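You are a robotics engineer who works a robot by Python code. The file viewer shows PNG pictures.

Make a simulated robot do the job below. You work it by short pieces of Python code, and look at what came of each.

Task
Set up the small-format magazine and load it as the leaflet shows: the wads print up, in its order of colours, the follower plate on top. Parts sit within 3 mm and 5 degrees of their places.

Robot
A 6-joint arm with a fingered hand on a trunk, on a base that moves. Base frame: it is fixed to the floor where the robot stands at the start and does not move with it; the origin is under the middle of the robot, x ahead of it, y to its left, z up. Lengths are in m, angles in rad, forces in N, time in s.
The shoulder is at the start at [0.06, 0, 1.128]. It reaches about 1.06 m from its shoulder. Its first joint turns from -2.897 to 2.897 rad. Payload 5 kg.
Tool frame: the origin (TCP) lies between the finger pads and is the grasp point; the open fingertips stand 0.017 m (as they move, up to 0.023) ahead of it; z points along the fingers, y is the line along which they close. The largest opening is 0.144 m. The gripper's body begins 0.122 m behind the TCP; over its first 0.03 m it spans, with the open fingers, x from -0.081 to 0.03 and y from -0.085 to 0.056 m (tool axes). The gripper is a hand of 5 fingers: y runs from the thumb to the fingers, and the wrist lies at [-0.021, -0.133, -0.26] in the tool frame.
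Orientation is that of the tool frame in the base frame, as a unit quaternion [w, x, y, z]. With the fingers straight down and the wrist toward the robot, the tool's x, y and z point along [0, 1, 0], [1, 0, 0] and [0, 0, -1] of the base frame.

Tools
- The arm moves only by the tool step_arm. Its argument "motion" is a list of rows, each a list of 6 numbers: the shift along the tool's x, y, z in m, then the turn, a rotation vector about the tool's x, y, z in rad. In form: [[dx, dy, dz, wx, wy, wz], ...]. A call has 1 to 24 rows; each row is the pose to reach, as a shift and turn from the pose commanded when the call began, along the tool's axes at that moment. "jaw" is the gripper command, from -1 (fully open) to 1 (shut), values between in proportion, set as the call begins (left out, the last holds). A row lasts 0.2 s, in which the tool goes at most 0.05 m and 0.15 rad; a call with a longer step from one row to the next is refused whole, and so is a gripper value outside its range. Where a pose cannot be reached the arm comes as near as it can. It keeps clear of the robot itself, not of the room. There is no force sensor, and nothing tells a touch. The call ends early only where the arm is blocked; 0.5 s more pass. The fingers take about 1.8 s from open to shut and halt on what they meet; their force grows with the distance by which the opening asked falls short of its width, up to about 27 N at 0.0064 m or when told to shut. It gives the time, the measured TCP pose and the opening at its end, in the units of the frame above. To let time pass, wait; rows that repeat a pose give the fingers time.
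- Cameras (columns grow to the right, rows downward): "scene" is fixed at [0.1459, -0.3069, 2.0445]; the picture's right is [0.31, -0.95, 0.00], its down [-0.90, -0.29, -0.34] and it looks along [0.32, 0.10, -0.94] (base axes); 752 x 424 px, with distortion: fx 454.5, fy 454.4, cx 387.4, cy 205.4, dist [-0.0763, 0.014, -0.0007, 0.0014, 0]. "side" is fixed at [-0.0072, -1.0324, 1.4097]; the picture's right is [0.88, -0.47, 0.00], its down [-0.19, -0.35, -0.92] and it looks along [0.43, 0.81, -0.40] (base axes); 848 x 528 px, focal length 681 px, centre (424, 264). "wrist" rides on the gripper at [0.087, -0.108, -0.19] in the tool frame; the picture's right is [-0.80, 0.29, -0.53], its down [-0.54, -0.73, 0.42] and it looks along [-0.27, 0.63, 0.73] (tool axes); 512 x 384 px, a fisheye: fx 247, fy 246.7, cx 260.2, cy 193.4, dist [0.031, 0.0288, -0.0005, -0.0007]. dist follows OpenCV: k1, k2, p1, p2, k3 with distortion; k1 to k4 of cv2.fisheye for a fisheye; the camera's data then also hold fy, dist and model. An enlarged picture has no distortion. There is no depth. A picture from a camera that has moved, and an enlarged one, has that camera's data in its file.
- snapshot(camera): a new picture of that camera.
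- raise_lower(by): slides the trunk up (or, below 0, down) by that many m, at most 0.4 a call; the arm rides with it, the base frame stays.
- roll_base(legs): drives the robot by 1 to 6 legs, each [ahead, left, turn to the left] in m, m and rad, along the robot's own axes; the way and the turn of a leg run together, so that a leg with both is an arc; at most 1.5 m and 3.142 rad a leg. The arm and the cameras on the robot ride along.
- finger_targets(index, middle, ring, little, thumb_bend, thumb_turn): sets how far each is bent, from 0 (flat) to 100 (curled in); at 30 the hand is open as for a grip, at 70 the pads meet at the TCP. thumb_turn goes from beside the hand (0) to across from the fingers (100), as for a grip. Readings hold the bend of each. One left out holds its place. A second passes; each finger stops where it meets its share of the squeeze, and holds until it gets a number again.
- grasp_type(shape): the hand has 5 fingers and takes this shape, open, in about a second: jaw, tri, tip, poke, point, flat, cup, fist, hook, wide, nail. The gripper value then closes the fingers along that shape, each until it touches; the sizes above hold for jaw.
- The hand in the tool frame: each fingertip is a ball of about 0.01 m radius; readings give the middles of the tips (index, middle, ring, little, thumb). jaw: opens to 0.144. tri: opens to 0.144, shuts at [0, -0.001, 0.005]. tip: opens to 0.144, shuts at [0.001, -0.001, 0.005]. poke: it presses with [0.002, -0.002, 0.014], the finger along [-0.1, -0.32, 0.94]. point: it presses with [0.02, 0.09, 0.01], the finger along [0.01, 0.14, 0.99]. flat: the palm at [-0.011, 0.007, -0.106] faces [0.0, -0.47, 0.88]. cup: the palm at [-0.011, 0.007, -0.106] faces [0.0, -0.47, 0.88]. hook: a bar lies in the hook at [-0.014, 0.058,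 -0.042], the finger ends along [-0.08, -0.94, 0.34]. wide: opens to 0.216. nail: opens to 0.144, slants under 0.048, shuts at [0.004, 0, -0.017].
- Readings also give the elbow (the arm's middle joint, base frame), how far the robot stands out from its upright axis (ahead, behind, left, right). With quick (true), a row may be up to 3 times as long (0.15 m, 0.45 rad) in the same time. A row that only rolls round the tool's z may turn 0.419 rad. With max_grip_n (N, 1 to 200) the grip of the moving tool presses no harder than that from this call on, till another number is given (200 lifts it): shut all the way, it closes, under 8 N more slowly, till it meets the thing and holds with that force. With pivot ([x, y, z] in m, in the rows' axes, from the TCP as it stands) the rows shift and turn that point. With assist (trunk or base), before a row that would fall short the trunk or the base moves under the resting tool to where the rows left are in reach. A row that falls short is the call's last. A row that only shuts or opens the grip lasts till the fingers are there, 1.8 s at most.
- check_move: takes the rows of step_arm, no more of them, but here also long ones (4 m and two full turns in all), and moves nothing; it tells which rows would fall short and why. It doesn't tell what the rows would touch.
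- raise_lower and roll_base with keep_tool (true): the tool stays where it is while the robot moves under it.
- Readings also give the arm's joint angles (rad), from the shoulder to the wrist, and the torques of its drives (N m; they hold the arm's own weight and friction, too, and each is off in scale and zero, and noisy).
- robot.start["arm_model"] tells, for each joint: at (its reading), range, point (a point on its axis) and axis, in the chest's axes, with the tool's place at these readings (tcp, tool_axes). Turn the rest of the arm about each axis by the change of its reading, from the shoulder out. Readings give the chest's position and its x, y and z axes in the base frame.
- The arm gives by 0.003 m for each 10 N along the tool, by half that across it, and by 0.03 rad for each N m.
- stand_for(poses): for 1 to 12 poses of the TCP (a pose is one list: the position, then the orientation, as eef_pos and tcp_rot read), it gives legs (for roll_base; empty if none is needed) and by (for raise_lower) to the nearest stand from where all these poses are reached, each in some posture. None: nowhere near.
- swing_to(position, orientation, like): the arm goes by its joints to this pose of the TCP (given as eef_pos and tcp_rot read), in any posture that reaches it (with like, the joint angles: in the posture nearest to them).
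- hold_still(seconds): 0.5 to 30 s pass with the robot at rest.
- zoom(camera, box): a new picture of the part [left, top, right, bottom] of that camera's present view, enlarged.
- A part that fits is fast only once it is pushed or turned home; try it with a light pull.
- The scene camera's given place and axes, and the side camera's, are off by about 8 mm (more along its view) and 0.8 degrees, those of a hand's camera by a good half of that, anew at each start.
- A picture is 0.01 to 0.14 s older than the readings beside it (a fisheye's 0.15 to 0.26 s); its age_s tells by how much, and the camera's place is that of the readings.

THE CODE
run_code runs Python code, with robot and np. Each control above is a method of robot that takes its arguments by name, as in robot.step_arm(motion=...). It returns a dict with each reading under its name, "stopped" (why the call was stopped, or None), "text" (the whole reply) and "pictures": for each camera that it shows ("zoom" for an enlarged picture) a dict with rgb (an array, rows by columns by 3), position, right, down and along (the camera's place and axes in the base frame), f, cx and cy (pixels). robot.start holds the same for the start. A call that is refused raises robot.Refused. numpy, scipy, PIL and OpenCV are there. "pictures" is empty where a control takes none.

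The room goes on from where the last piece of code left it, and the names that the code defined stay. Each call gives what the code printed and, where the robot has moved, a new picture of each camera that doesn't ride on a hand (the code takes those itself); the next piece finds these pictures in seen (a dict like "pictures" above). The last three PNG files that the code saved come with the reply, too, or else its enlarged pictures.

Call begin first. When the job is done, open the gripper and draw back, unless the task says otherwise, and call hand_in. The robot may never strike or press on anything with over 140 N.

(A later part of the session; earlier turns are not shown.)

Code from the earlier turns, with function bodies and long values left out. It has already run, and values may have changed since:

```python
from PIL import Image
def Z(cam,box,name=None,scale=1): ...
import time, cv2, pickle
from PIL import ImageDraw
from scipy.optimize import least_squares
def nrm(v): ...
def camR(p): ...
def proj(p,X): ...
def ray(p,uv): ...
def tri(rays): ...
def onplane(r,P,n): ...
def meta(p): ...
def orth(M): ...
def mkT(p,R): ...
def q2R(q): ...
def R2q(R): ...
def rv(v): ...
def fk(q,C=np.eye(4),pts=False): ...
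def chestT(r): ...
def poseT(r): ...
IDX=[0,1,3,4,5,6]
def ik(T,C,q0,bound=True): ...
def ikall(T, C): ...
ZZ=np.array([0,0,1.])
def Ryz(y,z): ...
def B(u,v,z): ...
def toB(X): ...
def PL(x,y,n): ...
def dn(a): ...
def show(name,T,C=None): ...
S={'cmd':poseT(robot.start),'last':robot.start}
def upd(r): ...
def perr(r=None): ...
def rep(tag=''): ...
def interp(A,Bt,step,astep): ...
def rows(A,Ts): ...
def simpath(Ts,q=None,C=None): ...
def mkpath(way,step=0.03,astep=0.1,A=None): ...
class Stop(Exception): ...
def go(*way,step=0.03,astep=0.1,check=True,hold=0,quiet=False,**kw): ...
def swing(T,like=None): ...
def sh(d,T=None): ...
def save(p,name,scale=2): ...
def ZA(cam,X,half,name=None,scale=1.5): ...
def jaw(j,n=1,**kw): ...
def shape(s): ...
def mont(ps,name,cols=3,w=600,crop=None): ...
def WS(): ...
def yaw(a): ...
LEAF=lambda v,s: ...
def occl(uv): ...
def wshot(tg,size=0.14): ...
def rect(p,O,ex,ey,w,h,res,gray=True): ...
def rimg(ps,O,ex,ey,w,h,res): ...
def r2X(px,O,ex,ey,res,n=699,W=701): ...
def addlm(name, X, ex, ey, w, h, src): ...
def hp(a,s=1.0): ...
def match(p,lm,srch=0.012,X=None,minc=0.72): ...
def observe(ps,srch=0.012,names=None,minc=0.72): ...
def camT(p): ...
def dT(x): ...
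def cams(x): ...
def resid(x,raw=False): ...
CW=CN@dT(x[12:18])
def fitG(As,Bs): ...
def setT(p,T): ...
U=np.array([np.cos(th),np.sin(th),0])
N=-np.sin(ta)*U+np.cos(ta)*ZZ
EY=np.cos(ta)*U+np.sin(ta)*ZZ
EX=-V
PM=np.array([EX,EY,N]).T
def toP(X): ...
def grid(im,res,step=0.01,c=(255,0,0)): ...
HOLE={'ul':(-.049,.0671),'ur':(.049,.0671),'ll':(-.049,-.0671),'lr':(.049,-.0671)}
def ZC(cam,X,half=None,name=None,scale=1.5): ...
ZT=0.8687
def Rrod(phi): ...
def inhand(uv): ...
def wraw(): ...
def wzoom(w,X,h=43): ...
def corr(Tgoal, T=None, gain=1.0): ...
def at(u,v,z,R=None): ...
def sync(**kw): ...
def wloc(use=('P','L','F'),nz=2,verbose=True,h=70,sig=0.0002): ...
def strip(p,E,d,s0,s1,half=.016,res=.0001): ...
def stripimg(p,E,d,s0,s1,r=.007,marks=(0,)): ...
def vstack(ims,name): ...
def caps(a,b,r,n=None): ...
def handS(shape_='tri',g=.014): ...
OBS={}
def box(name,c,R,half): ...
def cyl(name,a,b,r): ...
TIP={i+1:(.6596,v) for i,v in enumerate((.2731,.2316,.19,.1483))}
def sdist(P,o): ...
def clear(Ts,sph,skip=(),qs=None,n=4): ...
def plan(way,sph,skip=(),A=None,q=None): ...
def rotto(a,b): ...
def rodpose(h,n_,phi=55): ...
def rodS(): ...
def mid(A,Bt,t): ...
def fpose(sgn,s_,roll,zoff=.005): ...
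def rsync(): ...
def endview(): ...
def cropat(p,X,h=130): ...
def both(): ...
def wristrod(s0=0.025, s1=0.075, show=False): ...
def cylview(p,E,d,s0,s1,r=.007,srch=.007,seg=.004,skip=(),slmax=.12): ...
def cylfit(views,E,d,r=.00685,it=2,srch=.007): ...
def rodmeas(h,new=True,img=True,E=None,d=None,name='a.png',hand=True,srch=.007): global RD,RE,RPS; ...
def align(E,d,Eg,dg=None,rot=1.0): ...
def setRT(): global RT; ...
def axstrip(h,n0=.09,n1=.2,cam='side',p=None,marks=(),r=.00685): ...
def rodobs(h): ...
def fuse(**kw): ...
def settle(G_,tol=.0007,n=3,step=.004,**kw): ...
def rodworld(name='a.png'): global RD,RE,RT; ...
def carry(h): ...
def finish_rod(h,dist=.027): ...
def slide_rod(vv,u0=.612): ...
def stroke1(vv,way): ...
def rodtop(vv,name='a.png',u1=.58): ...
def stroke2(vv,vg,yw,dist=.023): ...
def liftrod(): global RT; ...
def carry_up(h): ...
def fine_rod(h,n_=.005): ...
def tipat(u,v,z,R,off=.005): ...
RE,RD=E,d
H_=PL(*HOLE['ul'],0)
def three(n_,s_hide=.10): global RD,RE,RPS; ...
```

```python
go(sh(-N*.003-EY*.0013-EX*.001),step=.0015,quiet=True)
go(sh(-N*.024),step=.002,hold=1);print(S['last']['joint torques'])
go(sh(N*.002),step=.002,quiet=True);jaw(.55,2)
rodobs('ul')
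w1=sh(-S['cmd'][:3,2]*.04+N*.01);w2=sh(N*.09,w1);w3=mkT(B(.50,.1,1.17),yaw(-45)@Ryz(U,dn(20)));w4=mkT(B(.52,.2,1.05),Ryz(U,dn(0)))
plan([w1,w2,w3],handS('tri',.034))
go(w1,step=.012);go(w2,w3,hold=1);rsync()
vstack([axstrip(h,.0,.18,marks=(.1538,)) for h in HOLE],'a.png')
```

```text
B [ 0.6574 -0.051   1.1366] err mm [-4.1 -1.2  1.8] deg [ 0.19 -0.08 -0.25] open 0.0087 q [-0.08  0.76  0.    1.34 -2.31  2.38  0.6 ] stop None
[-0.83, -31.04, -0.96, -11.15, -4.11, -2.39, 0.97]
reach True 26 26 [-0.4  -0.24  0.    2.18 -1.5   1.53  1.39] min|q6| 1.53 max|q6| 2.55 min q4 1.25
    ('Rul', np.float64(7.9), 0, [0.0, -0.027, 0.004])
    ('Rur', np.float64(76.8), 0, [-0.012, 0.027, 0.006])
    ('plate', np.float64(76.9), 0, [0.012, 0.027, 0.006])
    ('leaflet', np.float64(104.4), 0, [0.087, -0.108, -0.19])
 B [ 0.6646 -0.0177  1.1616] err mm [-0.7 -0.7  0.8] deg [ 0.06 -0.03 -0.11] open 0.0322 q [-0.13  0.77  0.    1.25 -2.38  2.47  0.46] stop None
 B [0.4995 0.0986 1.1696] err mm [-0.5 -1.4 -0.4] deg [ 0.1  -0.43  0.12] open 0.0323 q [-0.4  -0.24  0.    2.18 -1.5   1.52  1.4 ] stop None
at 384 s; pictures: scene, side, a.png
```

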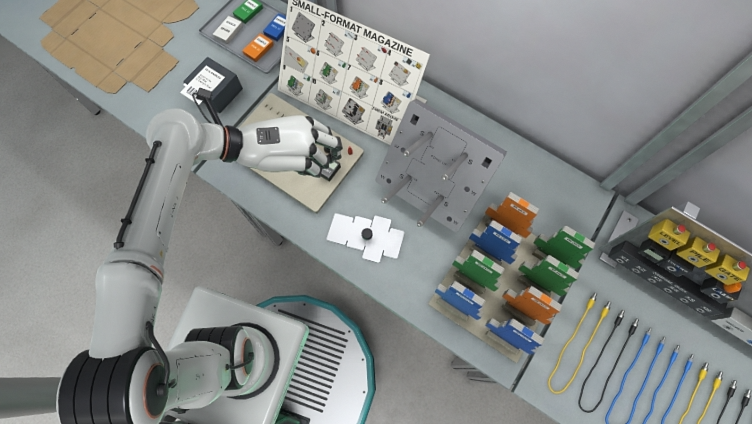

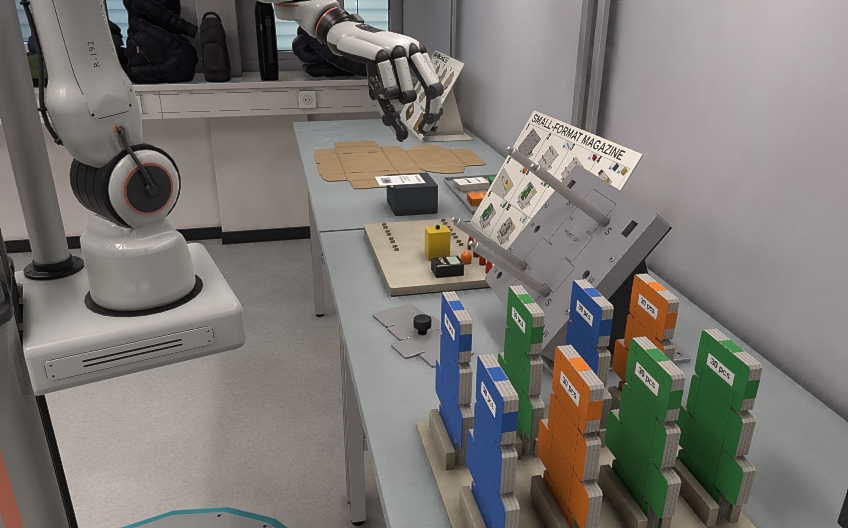

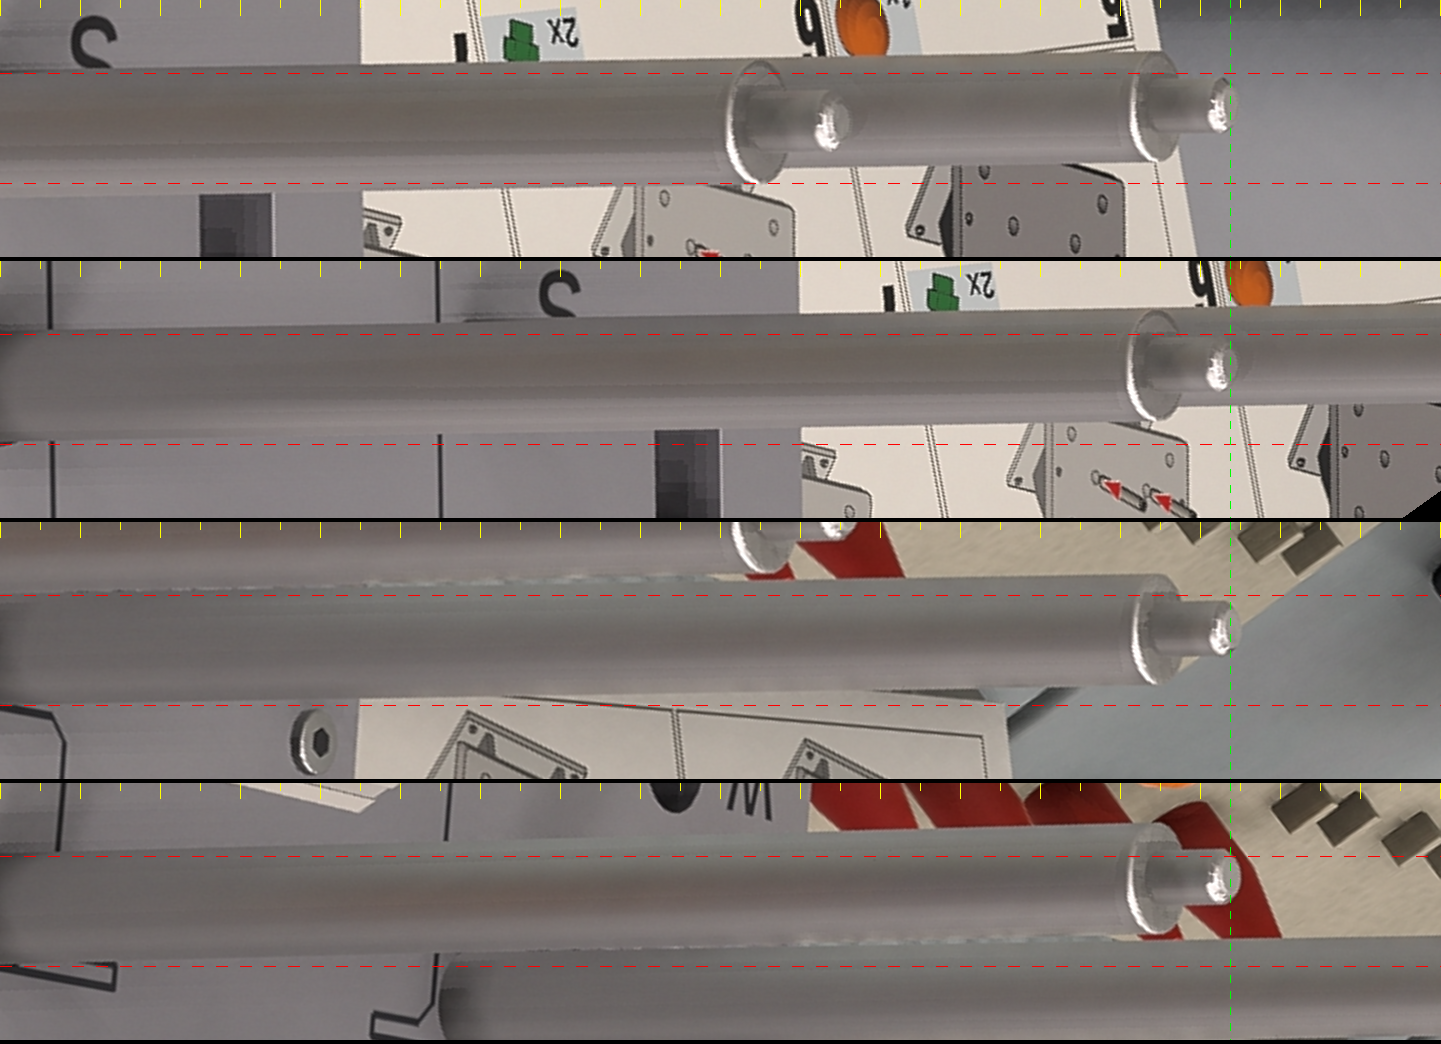

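```python
def Rn(psi):
    p=np.radians(psi);return Ryz(-EY*np.cos(p)+EX*np.sin(p),-N)
for psi in (15,30,45):
    for h in HOLE:
        for n_ in (.16,.21):
            q,e=ik(mkT(PL(*HOLE[h],n_),Rn(psi)),chestT(S['last']),[0.2,0,0,2,-.8,1.3,2.4]);print(psi,h,n_,q.round(2),round(e,4))
def tippose(i,yw,z=.8875,tilt=0): return mkT(B(*TIP[i],z),yaw(yw)@Ryz(U,-ZZ))
gone=[]
for i in (4,3,2,1):
    res=[]
    for yw in range(-180,180,15):
        T=tippose(i,yw);c=clear([T,sh(ZZ*.02,T),sh(ZZ*.04,T)],handS('tri',.022),skip=['tray','table',f'tip{i}']+[f'tip{j}' for j in gone],n=1)[0]
        if c[1]>1: res.append((yw,c[0],float(c[1])))
    print(i,res);gone.append(i)
```

```text
15 ul 0.16 [ 0.31 -0.08  0.    1.88 -0.51  1.25  2.63] 0.0
15 ul 0.21 [ 0.31 -0.2   0.    1.92 -0.54  1.35  2.58] 0.0
15 ur 0.16 [ 0.53 -0.04  0.    1.83 -0.43  1.22  2.39] 0.0
15 ur 0.21 [ 0.56 -0.15  0.    1.87 -0.44  1.31  2.32] 0.0
15 ll 0.16 [ 0.32 -0.23  0.    2.29 -0.45  0.94  2.78] 0.0
15 ll 0.21 [ 0.32 -0.39  0.    2.34 -0.47  1.07  2.7 ] 0.0
15 lr 0.16 [ 0.59 -0.18  0.    2.24 -0.32  0.9   2.45] 0.0
15 lr 0.21 [ 0.63 -0.32  0.    2.29 -0.33  1.01  2.35] 0.0
30 ul 0.16 [ 0.23 -0.1   0.    1.94 -0.7   1.2   2.62] 0.0
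30 ul 0.21 [ 0.23 -0.23  0.    1.98 -0.72  1.29  2.56] 0.0
30 ur 0.16 [ 0.47 -0.08  0.    1.91 -0.59  1.11  2.39] 0.0
30 ur 0.21 [ 0.49 -0.2   0.    1.96 -0.59  1.19  2.31] 0.0
30 ll 0.16 [ 0.23 -0.25  0.    2.34 -0.7   0.92  2.85] 0.0
30 ll 0.21 [ 0.22 -0.41  0.    2.39 -0.7   1.04  2.75] 0.0
30 lr 0.16 [ 0.52 -0.22  0.    2.32 -0.55  0.79  2.54] 0.0
30 lr 0.21 [ 0.55 -0.37  0.    2.36 -0.53  0.9   2.41] 0.0
45 ul 0.16 [ 0.17 -0.13  0.    2.02 -0.9   1.14  2.62] 0.0
45 ul 0.21 [ 0.16 -0.26  0.    2.06 -0.9   1.24  2.54] 0.0
45 ur 0.16 [ 0.42 -0.13  0.    2.01 -0.77  0.99  2.41] 0.0
45 ur 0.21 [ 0.44 -0.25  0.    2.05 -0.76  1.07  2.32] 0.0
45 ll 0.16 [ 0.14 -0.26  0.    2.41 -0.97  0.91  2.92] 0.0
45 ll 0.21 [ 0.13 -0.43  0.    2.46 -0.94  1.03  2.8 ] 0.0
45 lr 0.16 [ 0.46 -0.25  0.    2.4  -0.84  0.71  2.67] 0.0
45 lr 0.21 [ 0.49 -0.42  0.    2.45 -0.76  0.8   2.5 ] 0.0
4 [(-135, 'counter', 9.3), (-120, 'tip3', 2.6), (-60, 'tip3', 2.6), (-45, 'tip3', 11.1), (-30, 'counter', 12.0), (-15, 'counter', 8.9), (0, 'counter', 7.8), (15, 'counter', 9.0), (30, 'tip3', 5.6)]
3 [(-135, 'lamp', 2.4), (-120, 'tip2', 2.6), (15, 'lamp', 2.6), (30, 'tip2', 5.5)]
2 [(-60, 'tip1', 2.5), (-45, 'yellow', 9.4)]
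1 [(-75, 'yellow', 2.9), (-60, 'yellow', 7.1), (-45, 'yellow', 16.4), (-30, 'yellow', 26.6), (-15, 'yellow', 14.0), (45, 'yellow', 7.7), (60, 'yellow', 16.5), (75, 'lamp', 19.1), (90, 'lamp', 24.1), (105, 'lamp', 31.3), (120, 'yellow', 32.4), (135, 'yellow', 25.7), (150, 'yellow', 15.2), (165, 'yellow', 1.5)]
at 384 s; pictures: none, as the robot has not moved
```

```python
PK=np.array([.002,-.002,.014]);PF=nrm([-.1,-.32,.94])
def pokepose(X,R,dirn=None):
    dirn=-N if dirn is None else dirn
    R=rotto(R@PF,dirn)@R;return mkT(X-R@PK,R)
def rodaxis(h):
    E=PL(*HOLE[h],-.029);ps=[ZC('scene',E+N*.1),ZC('side',E+N*.1)]
    E,d,rs=cylfit([(ps[0],.035,.165),(ps[1],.035 if h!='ul' else .135,.17)],E,nrm(N-EY*.018),srch=.004)
    if h=='ul':
        o=ps[0]['position']
    return E,d,ps
RA={}
for h in HOLE:
    E,d,ps=rodaxis(h);RA[h]=(E,d);print(h,(toP(E+d*.029)[:2]-HOLE[h])*1000,(toP(E+d*.174)[:2]-HOLE[h])*1000,np.degrees((d@PM)[:2]))
Xp=RA['lr'][0]+RA['lr'][1]*.1826
way=[mkT(B(.46,-.05,1.17),yaw(-100)@Ryz(U,dn(0))),pokepose(Xp+N*.06,Rn(30)),pokepose(Xp+N*.008,Rn(30))]
q=plan(way,handS('tip',.01))
```

```text
ul [-0.2479 -1.0764] [ 0.6433 -2.692 ] [ 0.3521 -0.6384]
ur [-0.0846 -0.274 ] [ 0.4455 -3.1799] [ 0.2095 -1.1482]
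ll [-0.1469 -0.2857] [ 0.4305 -2.5288] [ 0.2281 -0.8863]
lr [-0.2468 -0.4699] [ 1.3716 -4.0096] [ 0.6395 -1.3987]
reach True 42 42 [ 0.33 -0.07  0.    2.14 -0.92  1.28  2.76] min|q6| 1.28 max|q6| 1.93 min q4 1.9
    ('Rlr', np.float64(2.1), 41, [0.0, -0.015, 0.004])
    ('Rll', np.float64(68.4), 41, [0.0, -0.033, -0.02])
    ('Rur', np.float64(86.5), 41, [0.0, -0.043, -0.037])
    ('Rul', np.float64(88.3), 41, [0.0, -0.057, -0.075])
at 384 s; pictures: 617_zoom.png, 618_zoom.png, 619_zoom.png
```

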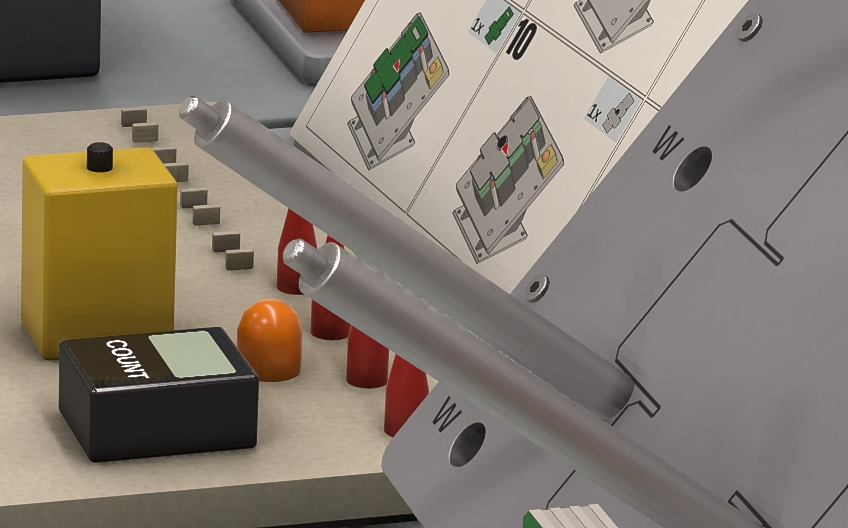

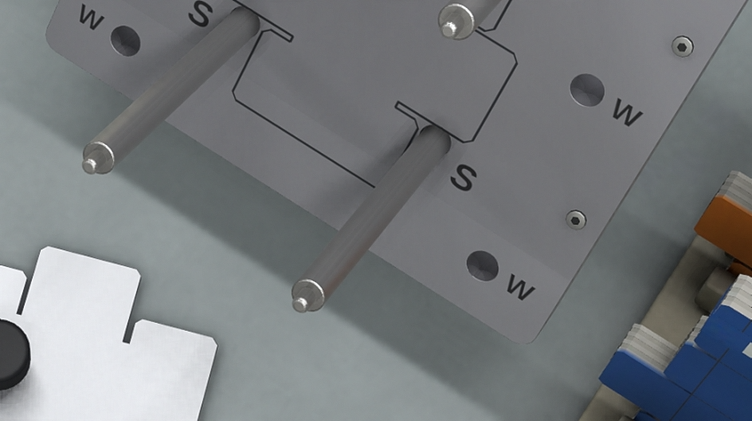

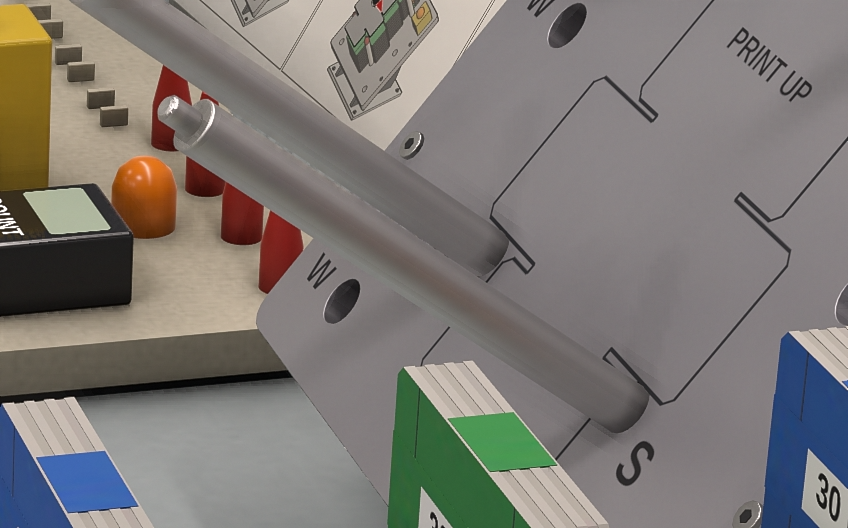

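```python
go(way[0]);r=shape('poke');print(r['fingertips'],r['bend'])
go(way[1],hold=1);rsync();go(way[2],step=.01,hold=1)
T=fuse(use=('P',))
print(S['last']['fingertips'][0],'ball in plate',toP(T[:3,3]+T[:3,:3]@np.array(S['last']['fingertips'][0]))*1000,'pin',toP(Xp)*1000,S['last']['joint torques'])
p=ZC('side',Xp,None,'a.png',1.3);save(S['w'],'b.png')
```

```text
B [ 0.4602 -0.0489  1.1698] err mm [ 0.2  1.1 -0.2] deg [ 0.22  0.13 -0.14] open 0.0323 q [ 0.1  -0.1   0.    1.9  -1.23  1.95  1.34] stop None
[[0.0035, 0.0045, 0.0059], [-0.0118, -0.005, -0.0658], [-0.0361, -0.0103, -0.0744], [-0.0551, -0.012, -0.0792], [0.0128, -0.0006, -0.0534]] [70.0, 92.0, 93.0, 92.0, 100.0, 97.0]
 B [ 0.4668 -0.1475  1.1056] err mm [-2.4 -0.4  1.1] deg [ 0.2   0.39 -0.33] open 0.0002 q [ 0.32 -0.22  0.    2.2  -0.93  1.39  2.67] stop None
 B [ 0.5101 -0.1454  1.0721] err mm [-0.1  1.8 -0.4] deg [-0.05 -0.06  0.09] open 0.0002 q [ 0.31 -0.07  0.    2.15 -0.92  1.28  2.77] stop None
wloc n=14 res=0.08 true B [ 0.5105 -0.144   1.0721] true-cmd mm [ 0.3  3.1 -0.4] deg [-0.07 -0.09  0.11]
[0.0036, -0.0008, 0.0037] ball in plate [ 47.2326 -69.3469 171.4016] pin [ 50.4676 -71.3195 153.5377] [-0.33, -15.65, -1.19, -12.47, -2.14, -0.63, 0.3]
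at 393 s; pictures: scene, side, a.png, b.png
```

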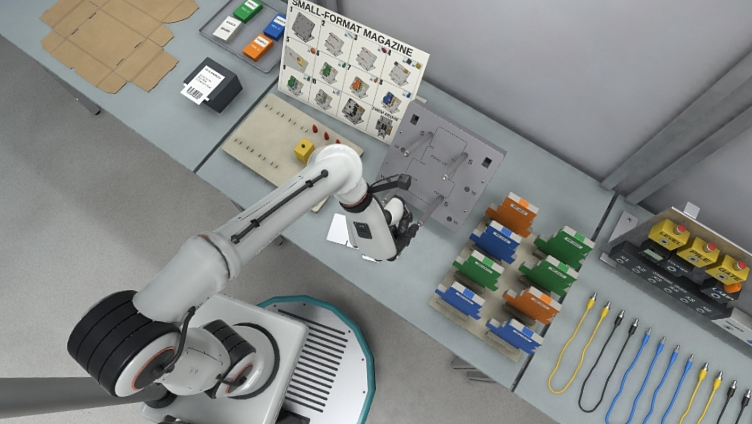

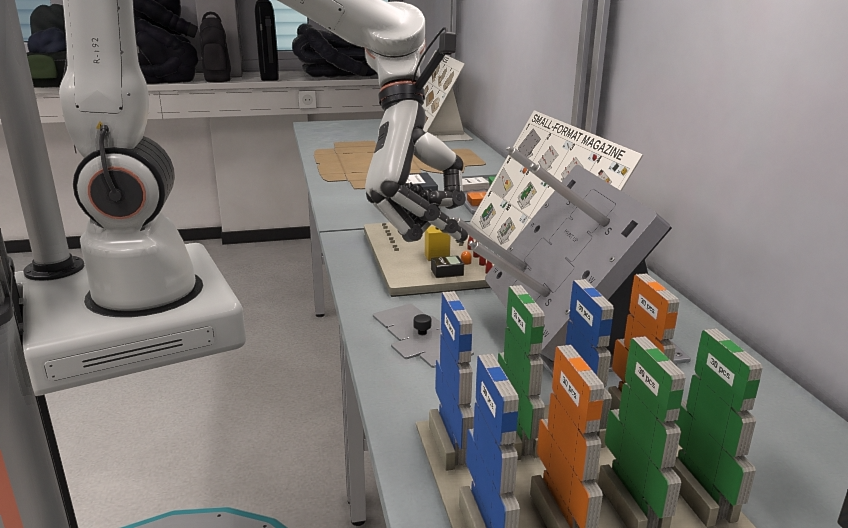

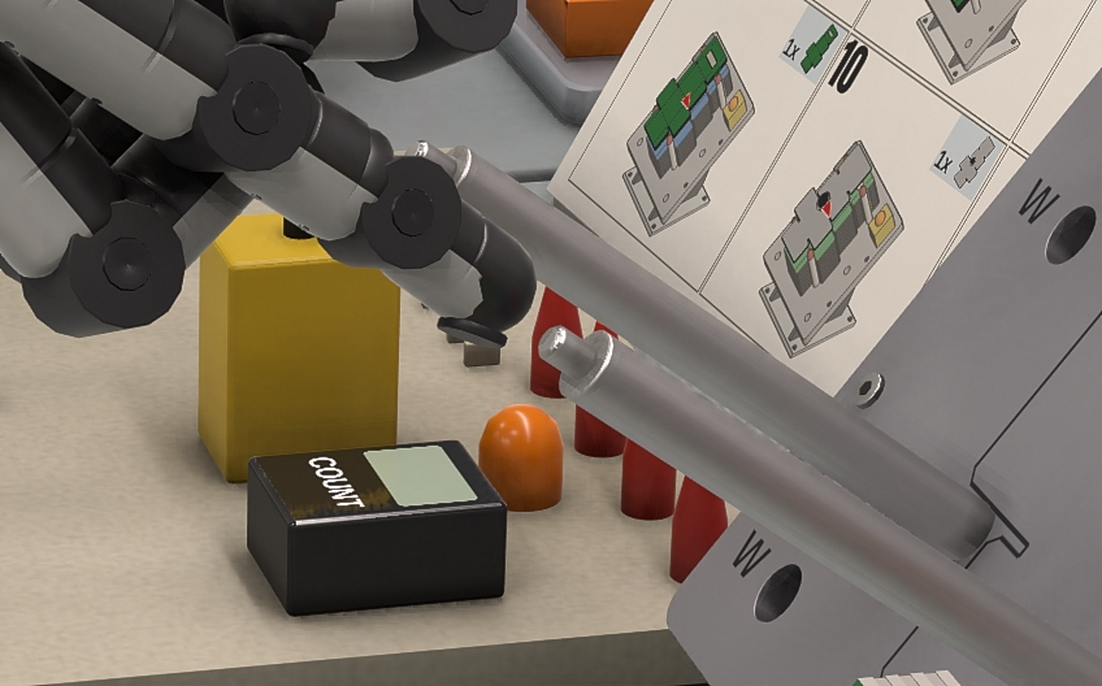

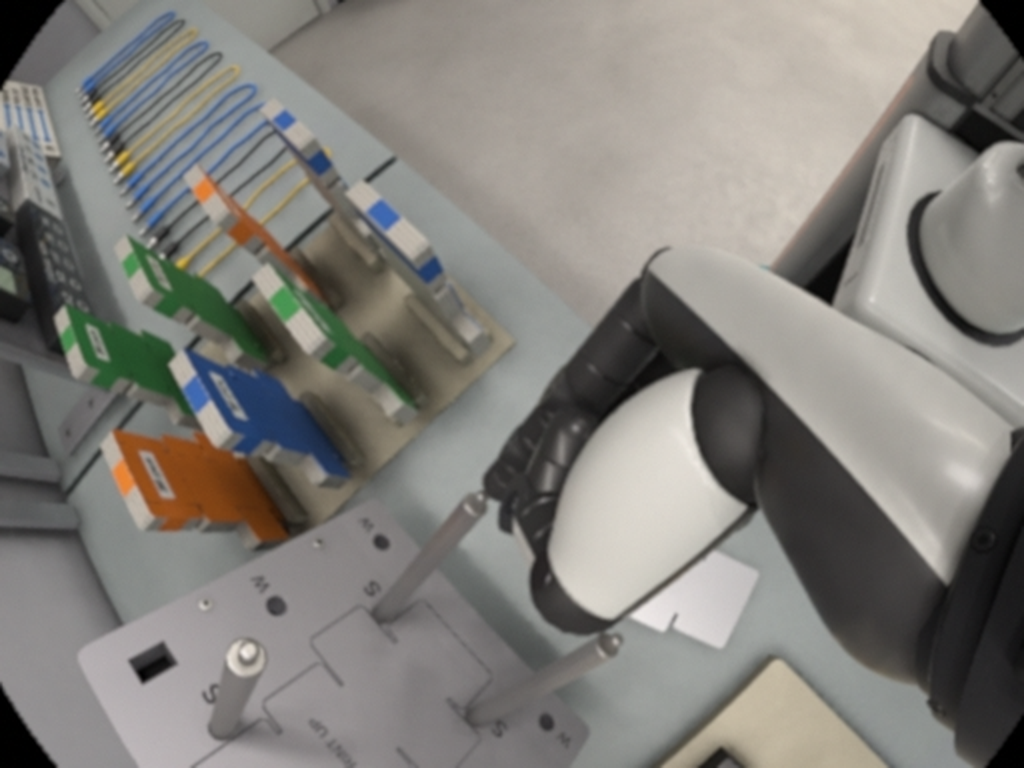

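```python
def jac(r):
    q=np.array(r['joint angles']);C=chestT(r);p0=fk(q,C)[:3,3];J=[]
    for i in IDX:
        q2=q.copy();q2[i]+=1e-4;J.append((fk(q2,C)[:3,3]-p0)/1e-4)
    return np.array(J)
def force(tq0,r=None):
    # force that the tool puts on the world
    r=r or S['last'];dt=(np.array(r['joint torques'])-np.array(tq0))[IDX];w=np.array([1/.6,1/.7,1/.5,1/.25,1/.25,1/.15])
    return np.linalg.lstsq(jac(r)*w[:,None],dt*w,rcond=None)[0]
go(sh(EX*.0027-EY*.0015-N*.004),step=.003,hold=1);tq0=S['last']['joint torques']
ims=[]
for k in range(8):
    go(sh(-N*.003),step=.0015,hold=1,quiet=True);F=force(tq0)@PM
    print(k,'F',F.round(1),'lag',((np.array(S['last']['eef_pos'])-S['cmd'][:3,3])@PM*1000).round(1),S['last']['fingertips'][0])
    if -F[2]>22 or np.hypot(*F[:2])>9: break
ims.append(axstrip('lr',.09,.2,marks=(.1535,)))
go(sh(N*.03),step=.005,hold=1)
ims.append(axstrip('lr',.09,.2,marks=(.1535,)));vstack(ims,'a.png')
```

```text
B [ 0.5126 -0.1483  1.0679] err mm [ 0.1 -1.  -0.6] deg [-0.03  0.01  0.07] open 0.0002 q [ 0.32 -0.06  0.    2.14 -0.92  1.27  2.77] stop None
0 F [-0.   0.7 -2.6] lag [ 1.1  1.5 -0. ] [0.0032, -0.0001, 0.004]
1 F [ 0.3 -0.3 -9.1] lag [ 1.  -0.4  2. ] [0.0025, 0.0003, 0.0054]
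2 F [  0.1  -1.  -13.6] lag [ 1.  -0.6  4.7] [0.0025, 0.0003, 0.0054]
3 F [  0.8  -1.6 -20. ] lag [ 0.5 -0.6  7.5] [0.0025, 0.0003, 0.0054]
4 F [  2.6  -1.3 -24.5] lag [0.7 0.5 9.4] [0.0034, 0.0003, 0.0032]
 B [ 0.5002 -0.1469  1.0781] err mm [-0.5  0.4  0.4] deg [ 0.02 -0.14  0.1 ] open 0.0002 q [ 0.32 -0.1   0.    2.16 -0.92  1.29  2.75] stop None
at 400 s; pictures: scene, side, a.png
```

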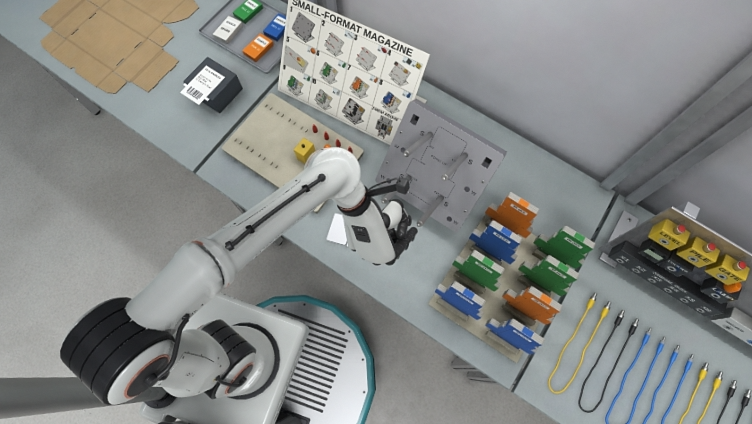

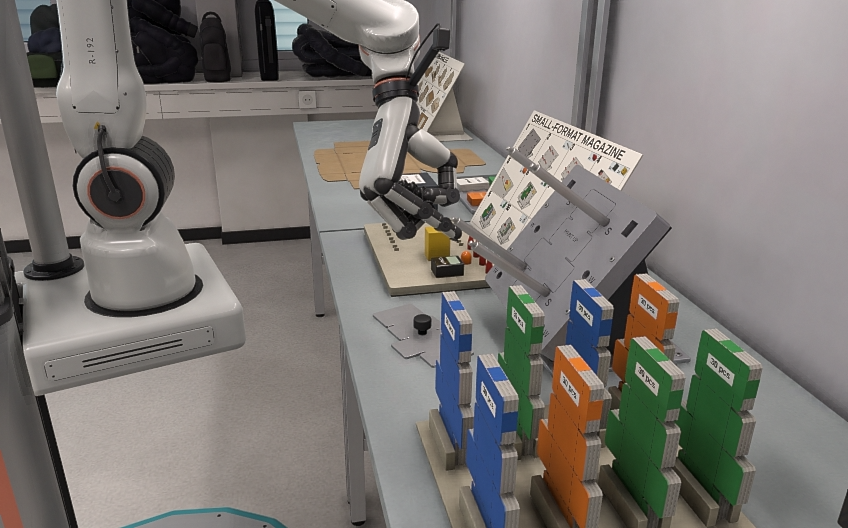

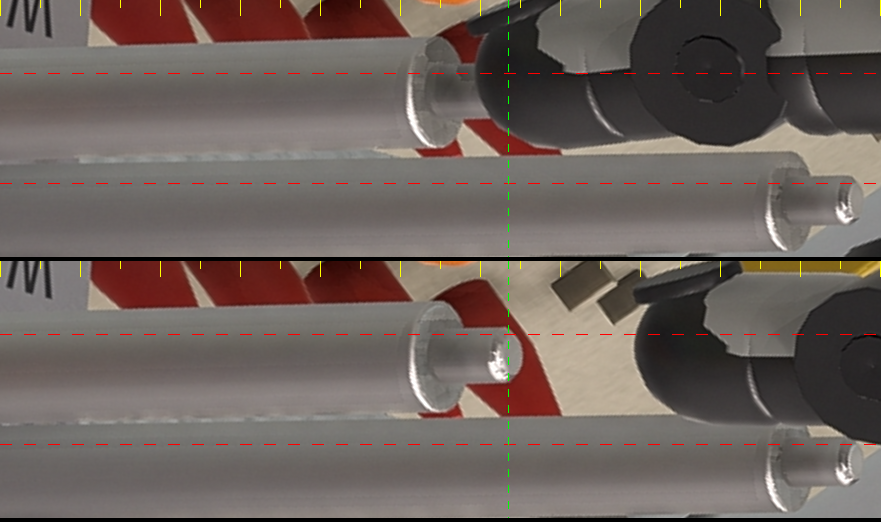

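```python
gone=[]
for i in (4,3,2,1):
    res=[]
    for yw in range(-120,121,15):
        T=tippose(i,yw,.888);c=clear([T,sh(ZZ*.02,T),sh(ZZ*.04,T)],handS('tip',.024),skip=['tray','table',f'tip{i}']+[f'tip{j}' for j in gone],n=1)[0]
        if c[1]>1: res.append((yw,c[0],float(c[1])))
    print(i,res);gone.append(i)
TY={4:-35,3:20,2:-45,1:-30}
way=[sh(N*.06),mkT(B(.47,.08,1.13),yaw(-90)@Ryz(U,-ZZ)),sh(ZZ*.12-U*.03,tippose(4,TY[4])),sh(ZZ*.045,tippose(4,TY[4]))]
q=plan(way,handS('tip',.024))
```

```text
4 [(-120, 'tip3', 2.5), (-60, 'tip3', 2.5), (-45, 'tip3', 11.0), (-30, 'counter', 11.6), (-15, 'counter', 8.5), (0, 'counter', 7.5), (15, 'counter', 8.7), (30, 'counter', 14.6), (45, 'tip3', 10.0), (60, 'tip3', 2.5)]
3 [(-120, 'tip2', 2.5), (15, 'lamp', 2.5), (30, 'lamp', 8.3), (45, 'tip2', 9.9), (60, 'tip2', 2.4)]
2 [(-60, 'tip1', 2.4), (-45, 'yellow', 9.3), (120, 'tip1', 4.2)]
1 [(-75, 'yellow', 3.4), (-60, 'yellow', 7.5), (-45, 'yellow', 16.7), (-30, 'yellow', 26.6), (-15, 'yellow', 13.9), (45, 'yellow', 7.4), (60, 'yellow', 16.7), (75, 'lamp', 18.7), (90, 'lamp', 23.9), (105, 'lamp', 31.0), (120, 'yellow', 35.5)]
reach True 49 49 [-0.11  0.42  0.    1.87 -1.13  0.79  1.47] min|q6| 0.79 max|q6| 1.92 min q4 1.87
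    ('tip4', np.float64(16.7), 48, [0.001, 0.022, 0.006])
    ('Rlr', np.float64(24.8), 0, [0.0, -0.022, 0.004])
    ('tip3', np.float64(26.7), 48, [0.0, -0.022, 0.004])
    ('plate', np.float64(27.9), 48, [-0.063, 0.048, -0.064])
at 400 s; pictures: none, as the robot has not moved
```

```python
TY={4:-35,3:40,2:-45,1:-30}
go(*way[:2]);shape('tip');r=jaw(.64,2);print(r['opening'],r['fingertips'])
go(*way[2:],step=.02,hold=1)
T=settle(sh(ZZ*.045,tippose(4,TY[4])),tol=.001,n=2)
TPROF=[(0,.007),(.014,.007),(.036,.0026)]
def outline(p,E,d,prof,nh=12):
    l=nrm(np.cross(d,E-p['position']));hs=np.concatenate([np.linspace(a[0],b[0],nh) for a,b in zip(prof[:-1],prof[1:])]);rs=np.interp(hs,*np.array(prof).T)
    a=np.cross(l,d);ang=np.linspace(0,2*np.pi,40)[:,None]
    pts=[E+d*hs[:,None]+l*rs[:,None],E+d*hs[:,None]-l*rs[:,None]]+[E+d*h_+r_*(np.cos(ang)*l+np.sin(ang)*a) for h_,r_ in (prof[0],prof[-1])]
    return [proj(p,x_) for x_ in pts]
def overlay(p,curves,c,half,scale=3,col=(0,255,0),pts=()):
    im=Image.fromarray(p['rgb']).crop((int(c[0])-half,int(c[1])-half,int(c[0])+half,int(c[1])+half)).resize((2*half*scale,)*2,Image.BICUBIC);dr=ImageDraw.Draw(im)
    o=np.array([int(c[0])-half,int(c[1])-half])
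    for cv in curves:
        for u_ in (np.array(cv)-o)*scale: dr.ellipse([u_[0]-1,u_[1]-1,u_[0]+1,u_[1]+1],fill=col)
    for u_ in pts:
        u_=(np.array(u_)-o)*scale;dr.line([u_[0]-6,u_[1],u_[0]+6,u_[1]],fill=(0,255,255));dr.line([u_[0],u_[1]-6,u_[0],u_[1]+6],fill=(0,255,255))
    return np.array(im)
w=setT(S['w'],S['cmd']@CW);E=B(*TIP[4],ZT);pw=wzoom(w,E+ZZ*.03,43)
Image.fromarray(overlay(pw,outline(pw,E,ZZ,TPROF),proj(pw,E+ZZ*.03)[0],200,2)).save('a.png')
```

```text
B [0.471  0.0815 1.13  ] err mm [1.  1.5 0. ] deg [-0.23 -0.03 -0.  ] open 0.0002 q [-0.2  -0.01  0.    1.9  -1.19  1.92  1.51] stop None
0.0254 [[0.0005, 0.0233, 0.0058], [-0.0131, -0.0047, -0.0661], [-0.0359, -0.0102, -0.0778], [-0.0511, -0.0106, -0.0873], [0.0001, -0.0242, 0.004]]
 B [0.6601 0.1483 0.9329] err mm [0.5 0.  0.4] deg [-0.09 -0.07  0.14] open 0.0253 q [-0.11  0.42  0.    1.87 -1.13  0.79  1.47] stop None
settle [0.6 0.5 0.2] deg [-0.11 -0.    0.15] | read [0.6 0.1 0.4]
at 413 s; pictures: scene, side, a.png
```

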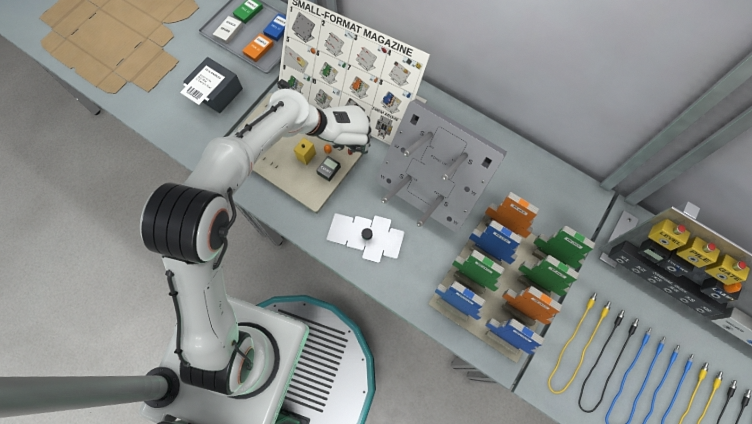

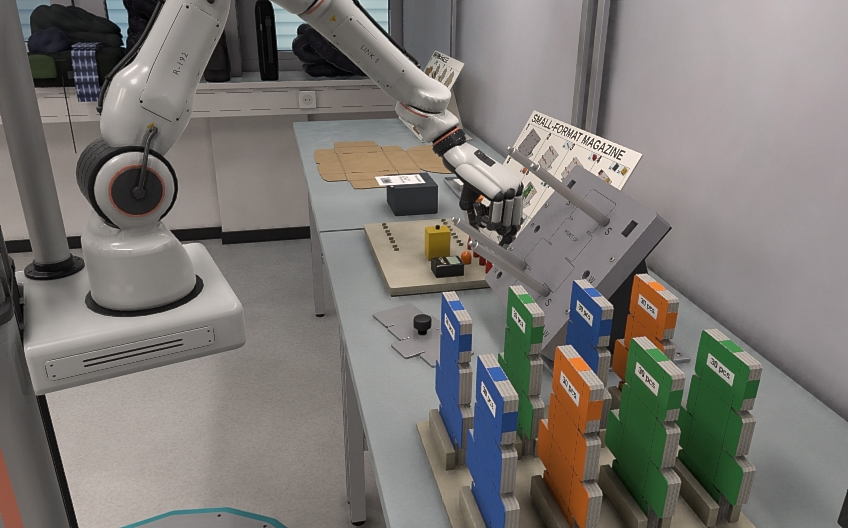

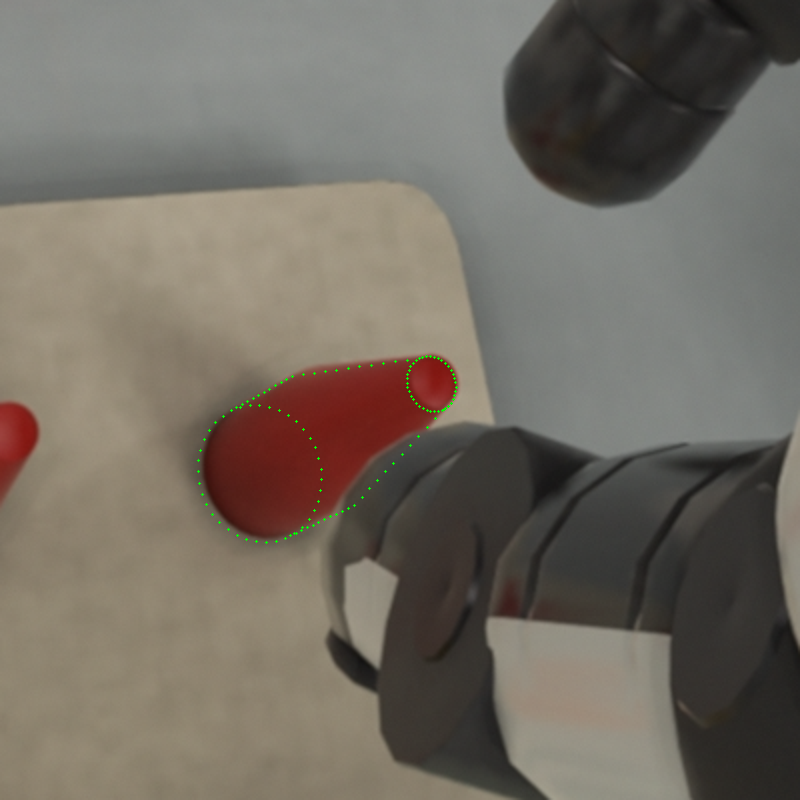

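```python
def tipgrab(i,z=.888):
    G_=tippose(i,TY[i],z);G_=sh(-G_[:3,:3]@np.array([.001,-.0005,0]),G_)
    go(sh(ZZ*.012,G_),step=.008,quiet=True);T=settle(sh(ZZ*.002,G_),tol=.0008,n=2,step=.003)
    go(G_,step=.002,hold=1,quiet=True)
    w,_=wraw();pa=wzoom(w,G_[:3,3],43)
    r=jaw(1,2,max_grip_n=5);print(r['opening'],r['fingertips'][0],r['fingertips'][4])
    w,_=wraw();pb=wzoom(w,G_[:3,3],43)
    go(sh(ZZ*.016),step=.003,hold=1);r=S['last'];print(r['opening'],r['fingertips'][0],r['fingertips'][4])
    w,_=wraw();pc=wzoom(w,S['cmd'][:3,3],43)
    mont([pa,pb,pc],'a.png',3,512)
tipgrab(4)
```

```text
settle [-0.1 -0.8 -0.5] deg [-0.1   0.02  0.13] | read [-0.7 -1.1 -1.3]
0.0113 [0.0009, 0.0137, 0.0057] [0.0001, -0.0169, 0.0039]
 B [0.6591 0.1475 0.9035] err mm [-0.4  0.3 -0.5] deg [-0.16  0.03 -0.33] open 0.0113 q [-0.11  0.47  0.    1.88 -1.18  0.76  1.56] stop None
0.0113 [0.0009, 0.0137, 0.0057] [0.0001, -0.0169, 0.0039]
at 419 s; pictures: scene, side, a.png
```

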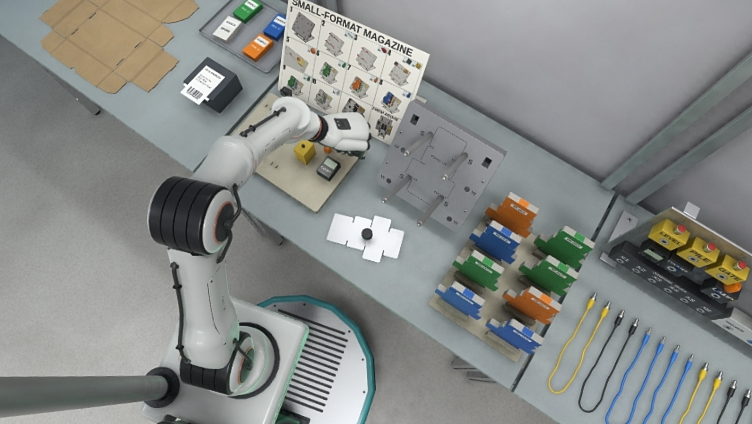

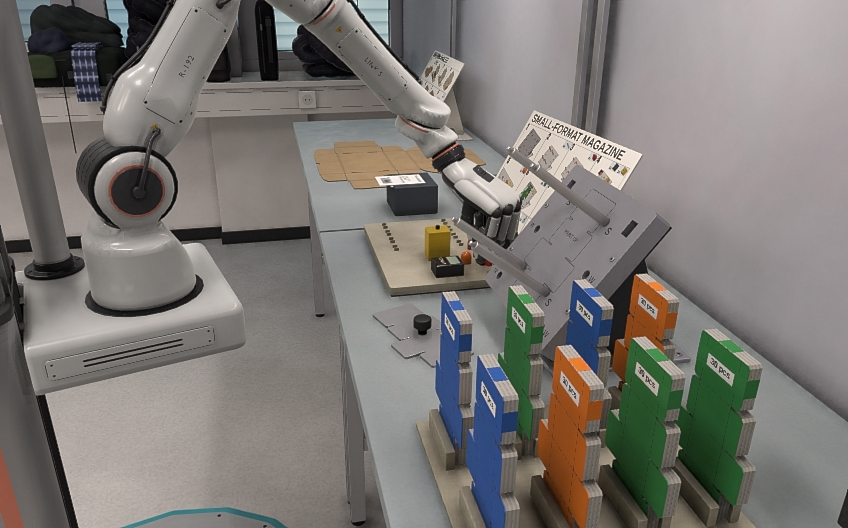

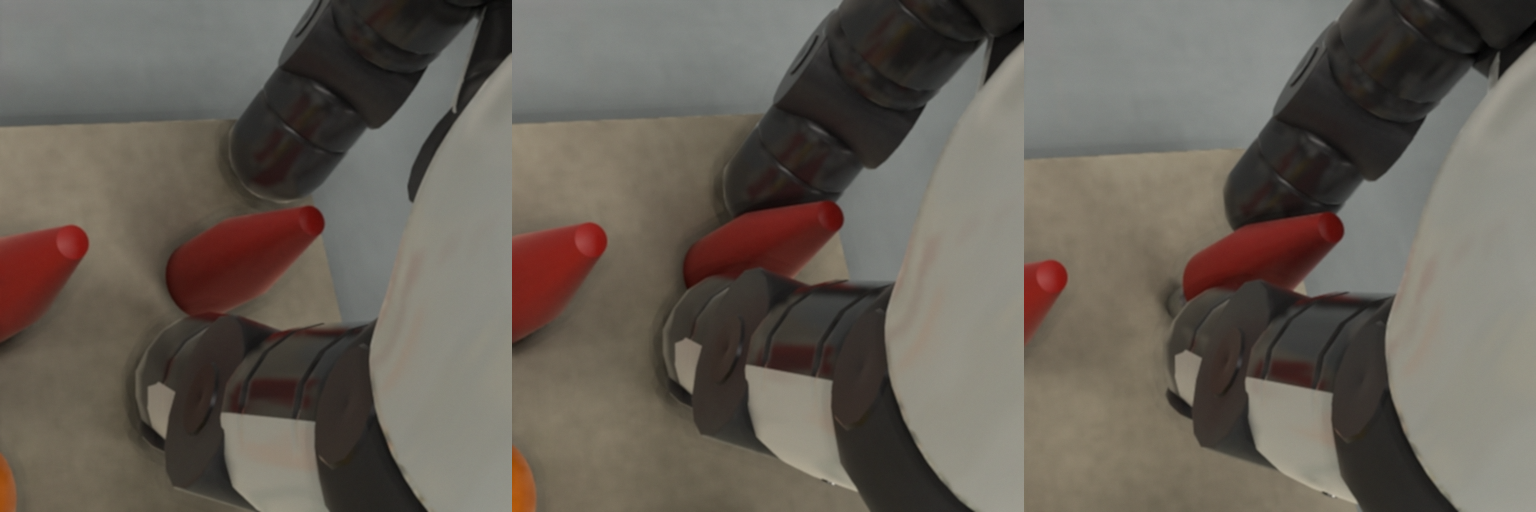

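```python
def colmask(rgb,kind):
    f=cv2.GaussianBlur(rgb.astype(np.float32),(0,0),.8);R_,G_,B_=f[...,0],f[...,1],f[...,2]
    if kind=='red': return (R_-np.maximum(G_,B_)*1.55-8>0)&(G_<B_*1.6+15)
    if kind=='orange': return (R_-B_*2.0-20>0)&(G_<R_*.68)
    if kind=='yellow': return (R_-B_*2.0-12>0)&(G_>R_*.6)
def solidpts(E,d,prof,n=36):
    a=nrm(np.cross(d,[.31,.52,.8]));b=np.cross(d,a);an=np.linspace(0,2*np.pi,n,endpoint=False)[:,None]
    return np.concatenate([E+d*h_+r_*(np.cos(an)*a+np.sin(an)*b) for h_,r_ in prof])
from scipy.spatial import ConvexHull
def hulld(uv,pts):
    eq=ConvexHull(uv).equations;return (pts@eq[:,:2].T+eq[:,2]).max(1)
def edgepts(p,uv,kind,dark=62,pad=25):
    m=colmask(p['rgb'],kind).astype(np.uint8);H,W=m.shape
    nl,lab=cv2.connectedComponents(m);reg=np.zeros((H,W),np.uint8);cv2.fillConvexPoly(reg,cv2.convexHull(uv.astype(np.int32)),1)
    keep=[k for k in range(1,nl) if ((lab==k)&(reg>0)).sum()>max(40,.4*(lab==k).sum())]
    m=np.isin(lab,keep).astype(np.uint8)
    cs_,_=cv2.findContours(m,cv2.RETR_EXTERNAL,cv2.CHAIN_APPROX_NONE)
    if not cs_: return np.zeros((0,2)),np.zeros(0,bool)
    P=np.concatenate(cs_)[:,0,:][::2];sm=cv2.GaussianBlur(m.astype(np.float32),(0,0),2);gy,gx=np.gradient(sm)
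    nv=-np.c_[gx[P[:,1],P[:,0]],gy[P[:,1],P[:,0]]];nv/=np.linalg.norm(nv,axis=1,keepdims=True)+1e-9
    Q=np.clip(np.round(P+nv*4).astype(int),0,[W-1,H-1]);g=p['rgb'][Q[:,1],Q[:,0]].astype(float)
    return P+.5+nv*.5,g[:,1]>dark
def solidfit(ps,E,d,prof,kind,sig=(.003,.06),dark=62):
    eds=[edgepts(p,proj(p,solidpts(E,d,prof)),kind,dark) for p in ps];a=nrm(np.cross(d,[.31,.52,.8]));b=np.cross(d,a)
    def par(x): return E+x[:3],nrm(d+a*x[3]+b*x[4])
    def f(x):
        E2,d2=par(x);X=solidpts(E2,d2,prof);r=[]
        for p,(P,ok) in zip(ps,eds):
            if len(P)==0: continue
            dd=hulld(proj(p,X),P)*np.linalg.norm(E2-p['position'])/p['f'];r.append(np.where(ok,dd,np.maximum(dd,0))/.0003)
        return np.concatenate(r+[x[:3]/sig[0],x[3:]/sig[1]])
    s=least_squares(f,np.zeros(5),loss='soft_l1',f_scale=.7,x_scale=[.001]*3+[.03]*2);s=least_squares(f,s.x,loss='cauchy',f_scale=.7,x_scale=[.001]*3+[.03]*2)
    return par(s.x)+(eds,)
def solidimg(ps,E,d,prof,eds,name='a.png',extra=None,size=.03,w=560):
    ims=[]
    for p,(P,ok) in zip(ps,eds):
        c=proj(p,E+d*prof[-1][0]*.2)[0];half=int(size*p['f']/np.linalg.norm(E-p['position']));uv=proj(p,solidpts(E,d,prof,60));hu=uv[ConvexHull(uv).vertices]
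        hu=np.concatenate([np.linspace(a_,b_,max(1,int(np.linalg.norm(b_-a_)/4)),endpoint=False) for a_,b_ in zip(hu,np.roll(hu,-1,0))])
        ims.append(overlay(p,[hu]+(extra(p) if extra else []),c,half,max(1,int(round(w/2/half)))))
    mont(ims,name,len(ims),w)
TT_=(np.array([.001,-.0015,.0193]),np.array([0,0,-1.]))
def tipgoal(h,gap,psi=30):
    E,d=RA[h];R=Rn(psi);R=rotto(R@TT_[1],d)@R;return mkT(E+d*(.1826+gap)-R@TT_[0],R)
def tipS(): return np.r_[handS('tip',.014),np.array(caps(TT_[0]+TT_[1]*.007,TT_[0]+TT_[1]*.03,.007))]
PINPROF=[(0.15,.0069),(.174,.0069)],[(.174,.0035),(.1826,.0035)]
def pincurves(h): return lambda p:outline(p,*RA[h],PINPROF[0])[:2]+outline(p,*RA[h],PINPROF[1],4)
def tipmeas(h,name='a.png',loc=True):
    global TE,TD,TT_
    T=wloc(use=('P',),nz=2,verbose=False) if loc else poseT(S['last'])
    E=T[:3,3]+T[:3,:3]@TT_[0];d=T[:3,:3]@TT_[1]
    ps=[ZC('side',E),wzoom(S['w'],E+d*.005,43)]
    TE,TD,eds=solidfit(ps,E,d,TPROF,'red');TT_=(T[:3,:3].T@(TE-T[:3,3]),T[:3,:3].T@TD)
    E0,d0=RA[h];s_=(TE-E0)@d0;off=(TE-E0-d0*s_)@PM
    print('tip base: gap to pin end %.1f mm'%((s_-.1826)*1000),'off',(off[:2]*1000).round(2),'tilt',np.degrees(((TD-d0)@PM)[:2]).round(1),'in tool',TT_[0].round(4),TT_[1].round(3),[int(e[1].sum()) for e in eds])
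    solidimg(ps,TE,TD,TPROF,eds,name,pincurves(h));return off
def tipcarry(h):
    G1=tipgoal(h,.06);C=S['cmd']
    return [sh(ZZ*.06),mkT(B(.55,.13,1.02),C[:3,:3]),mkT(B(.45,.06,1.10 if h[0]=='l' else 1.2),mid(C,G1,.6)[:3,:3]),G1,tipgoal(h,.012)]
way=tipcarry('lr');q=plan(way,tipS(),skip=('tip4',))
```

```text
reach True 54 54 [ 0.56 -0.32  0.    2.38 -0.5   0.78  2.46] min|q6| 0.77 max|q6| 1.24 min q4 1.86
    ('Rlr', np.float64(7.7), 53, [0.001, -0.002, 0.012])
    ('tip3', np.float64(20.8), 0, [0.0, -0.017, 0.004])
    ('plate', np.float64(26.0), 0, [-0.063, 0.048, -0.064])
    ('tray', np.float64(30.7), 0, [0.001, -0.002, 0.012])
at 419 s; pictures: none, as the robot has not moved
```

```python
OBS.pop('tip4',None)
go(*way[:4],step=.02,astep=.08,hold=1);rsync();go(way[4],step=.01,hold=1)
off=tipmeas('lr')
```

```text
B [ 0.4596 -0.1239  1.1042] err mm [-2.5 28.3 -0.5] deg [-2.91  1.74  5.43] open 0.0113 q [ 0.5  -0.5   0.    2.44 -0.56  0.94  2.34] stop None
 B [ 0.4597 -0.1239  1.1041] err mm [-41.   27.8  28.1] deg [-3.04  1.68  5.37] open 0.0113 q [ 0.5  -0.5   0.    2.44 -0.56  0.94  2.34] stop None
tip base: gap to pin end 61.5 mm off [-29.5   -3.42] tilt [3.9 1.8] in tool [ 0.0017 -0.001   0.019 ] [ 0.017  0.016 -1.   ] [26, 106]
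at 428 s; pictures: scene, side, a.png
```

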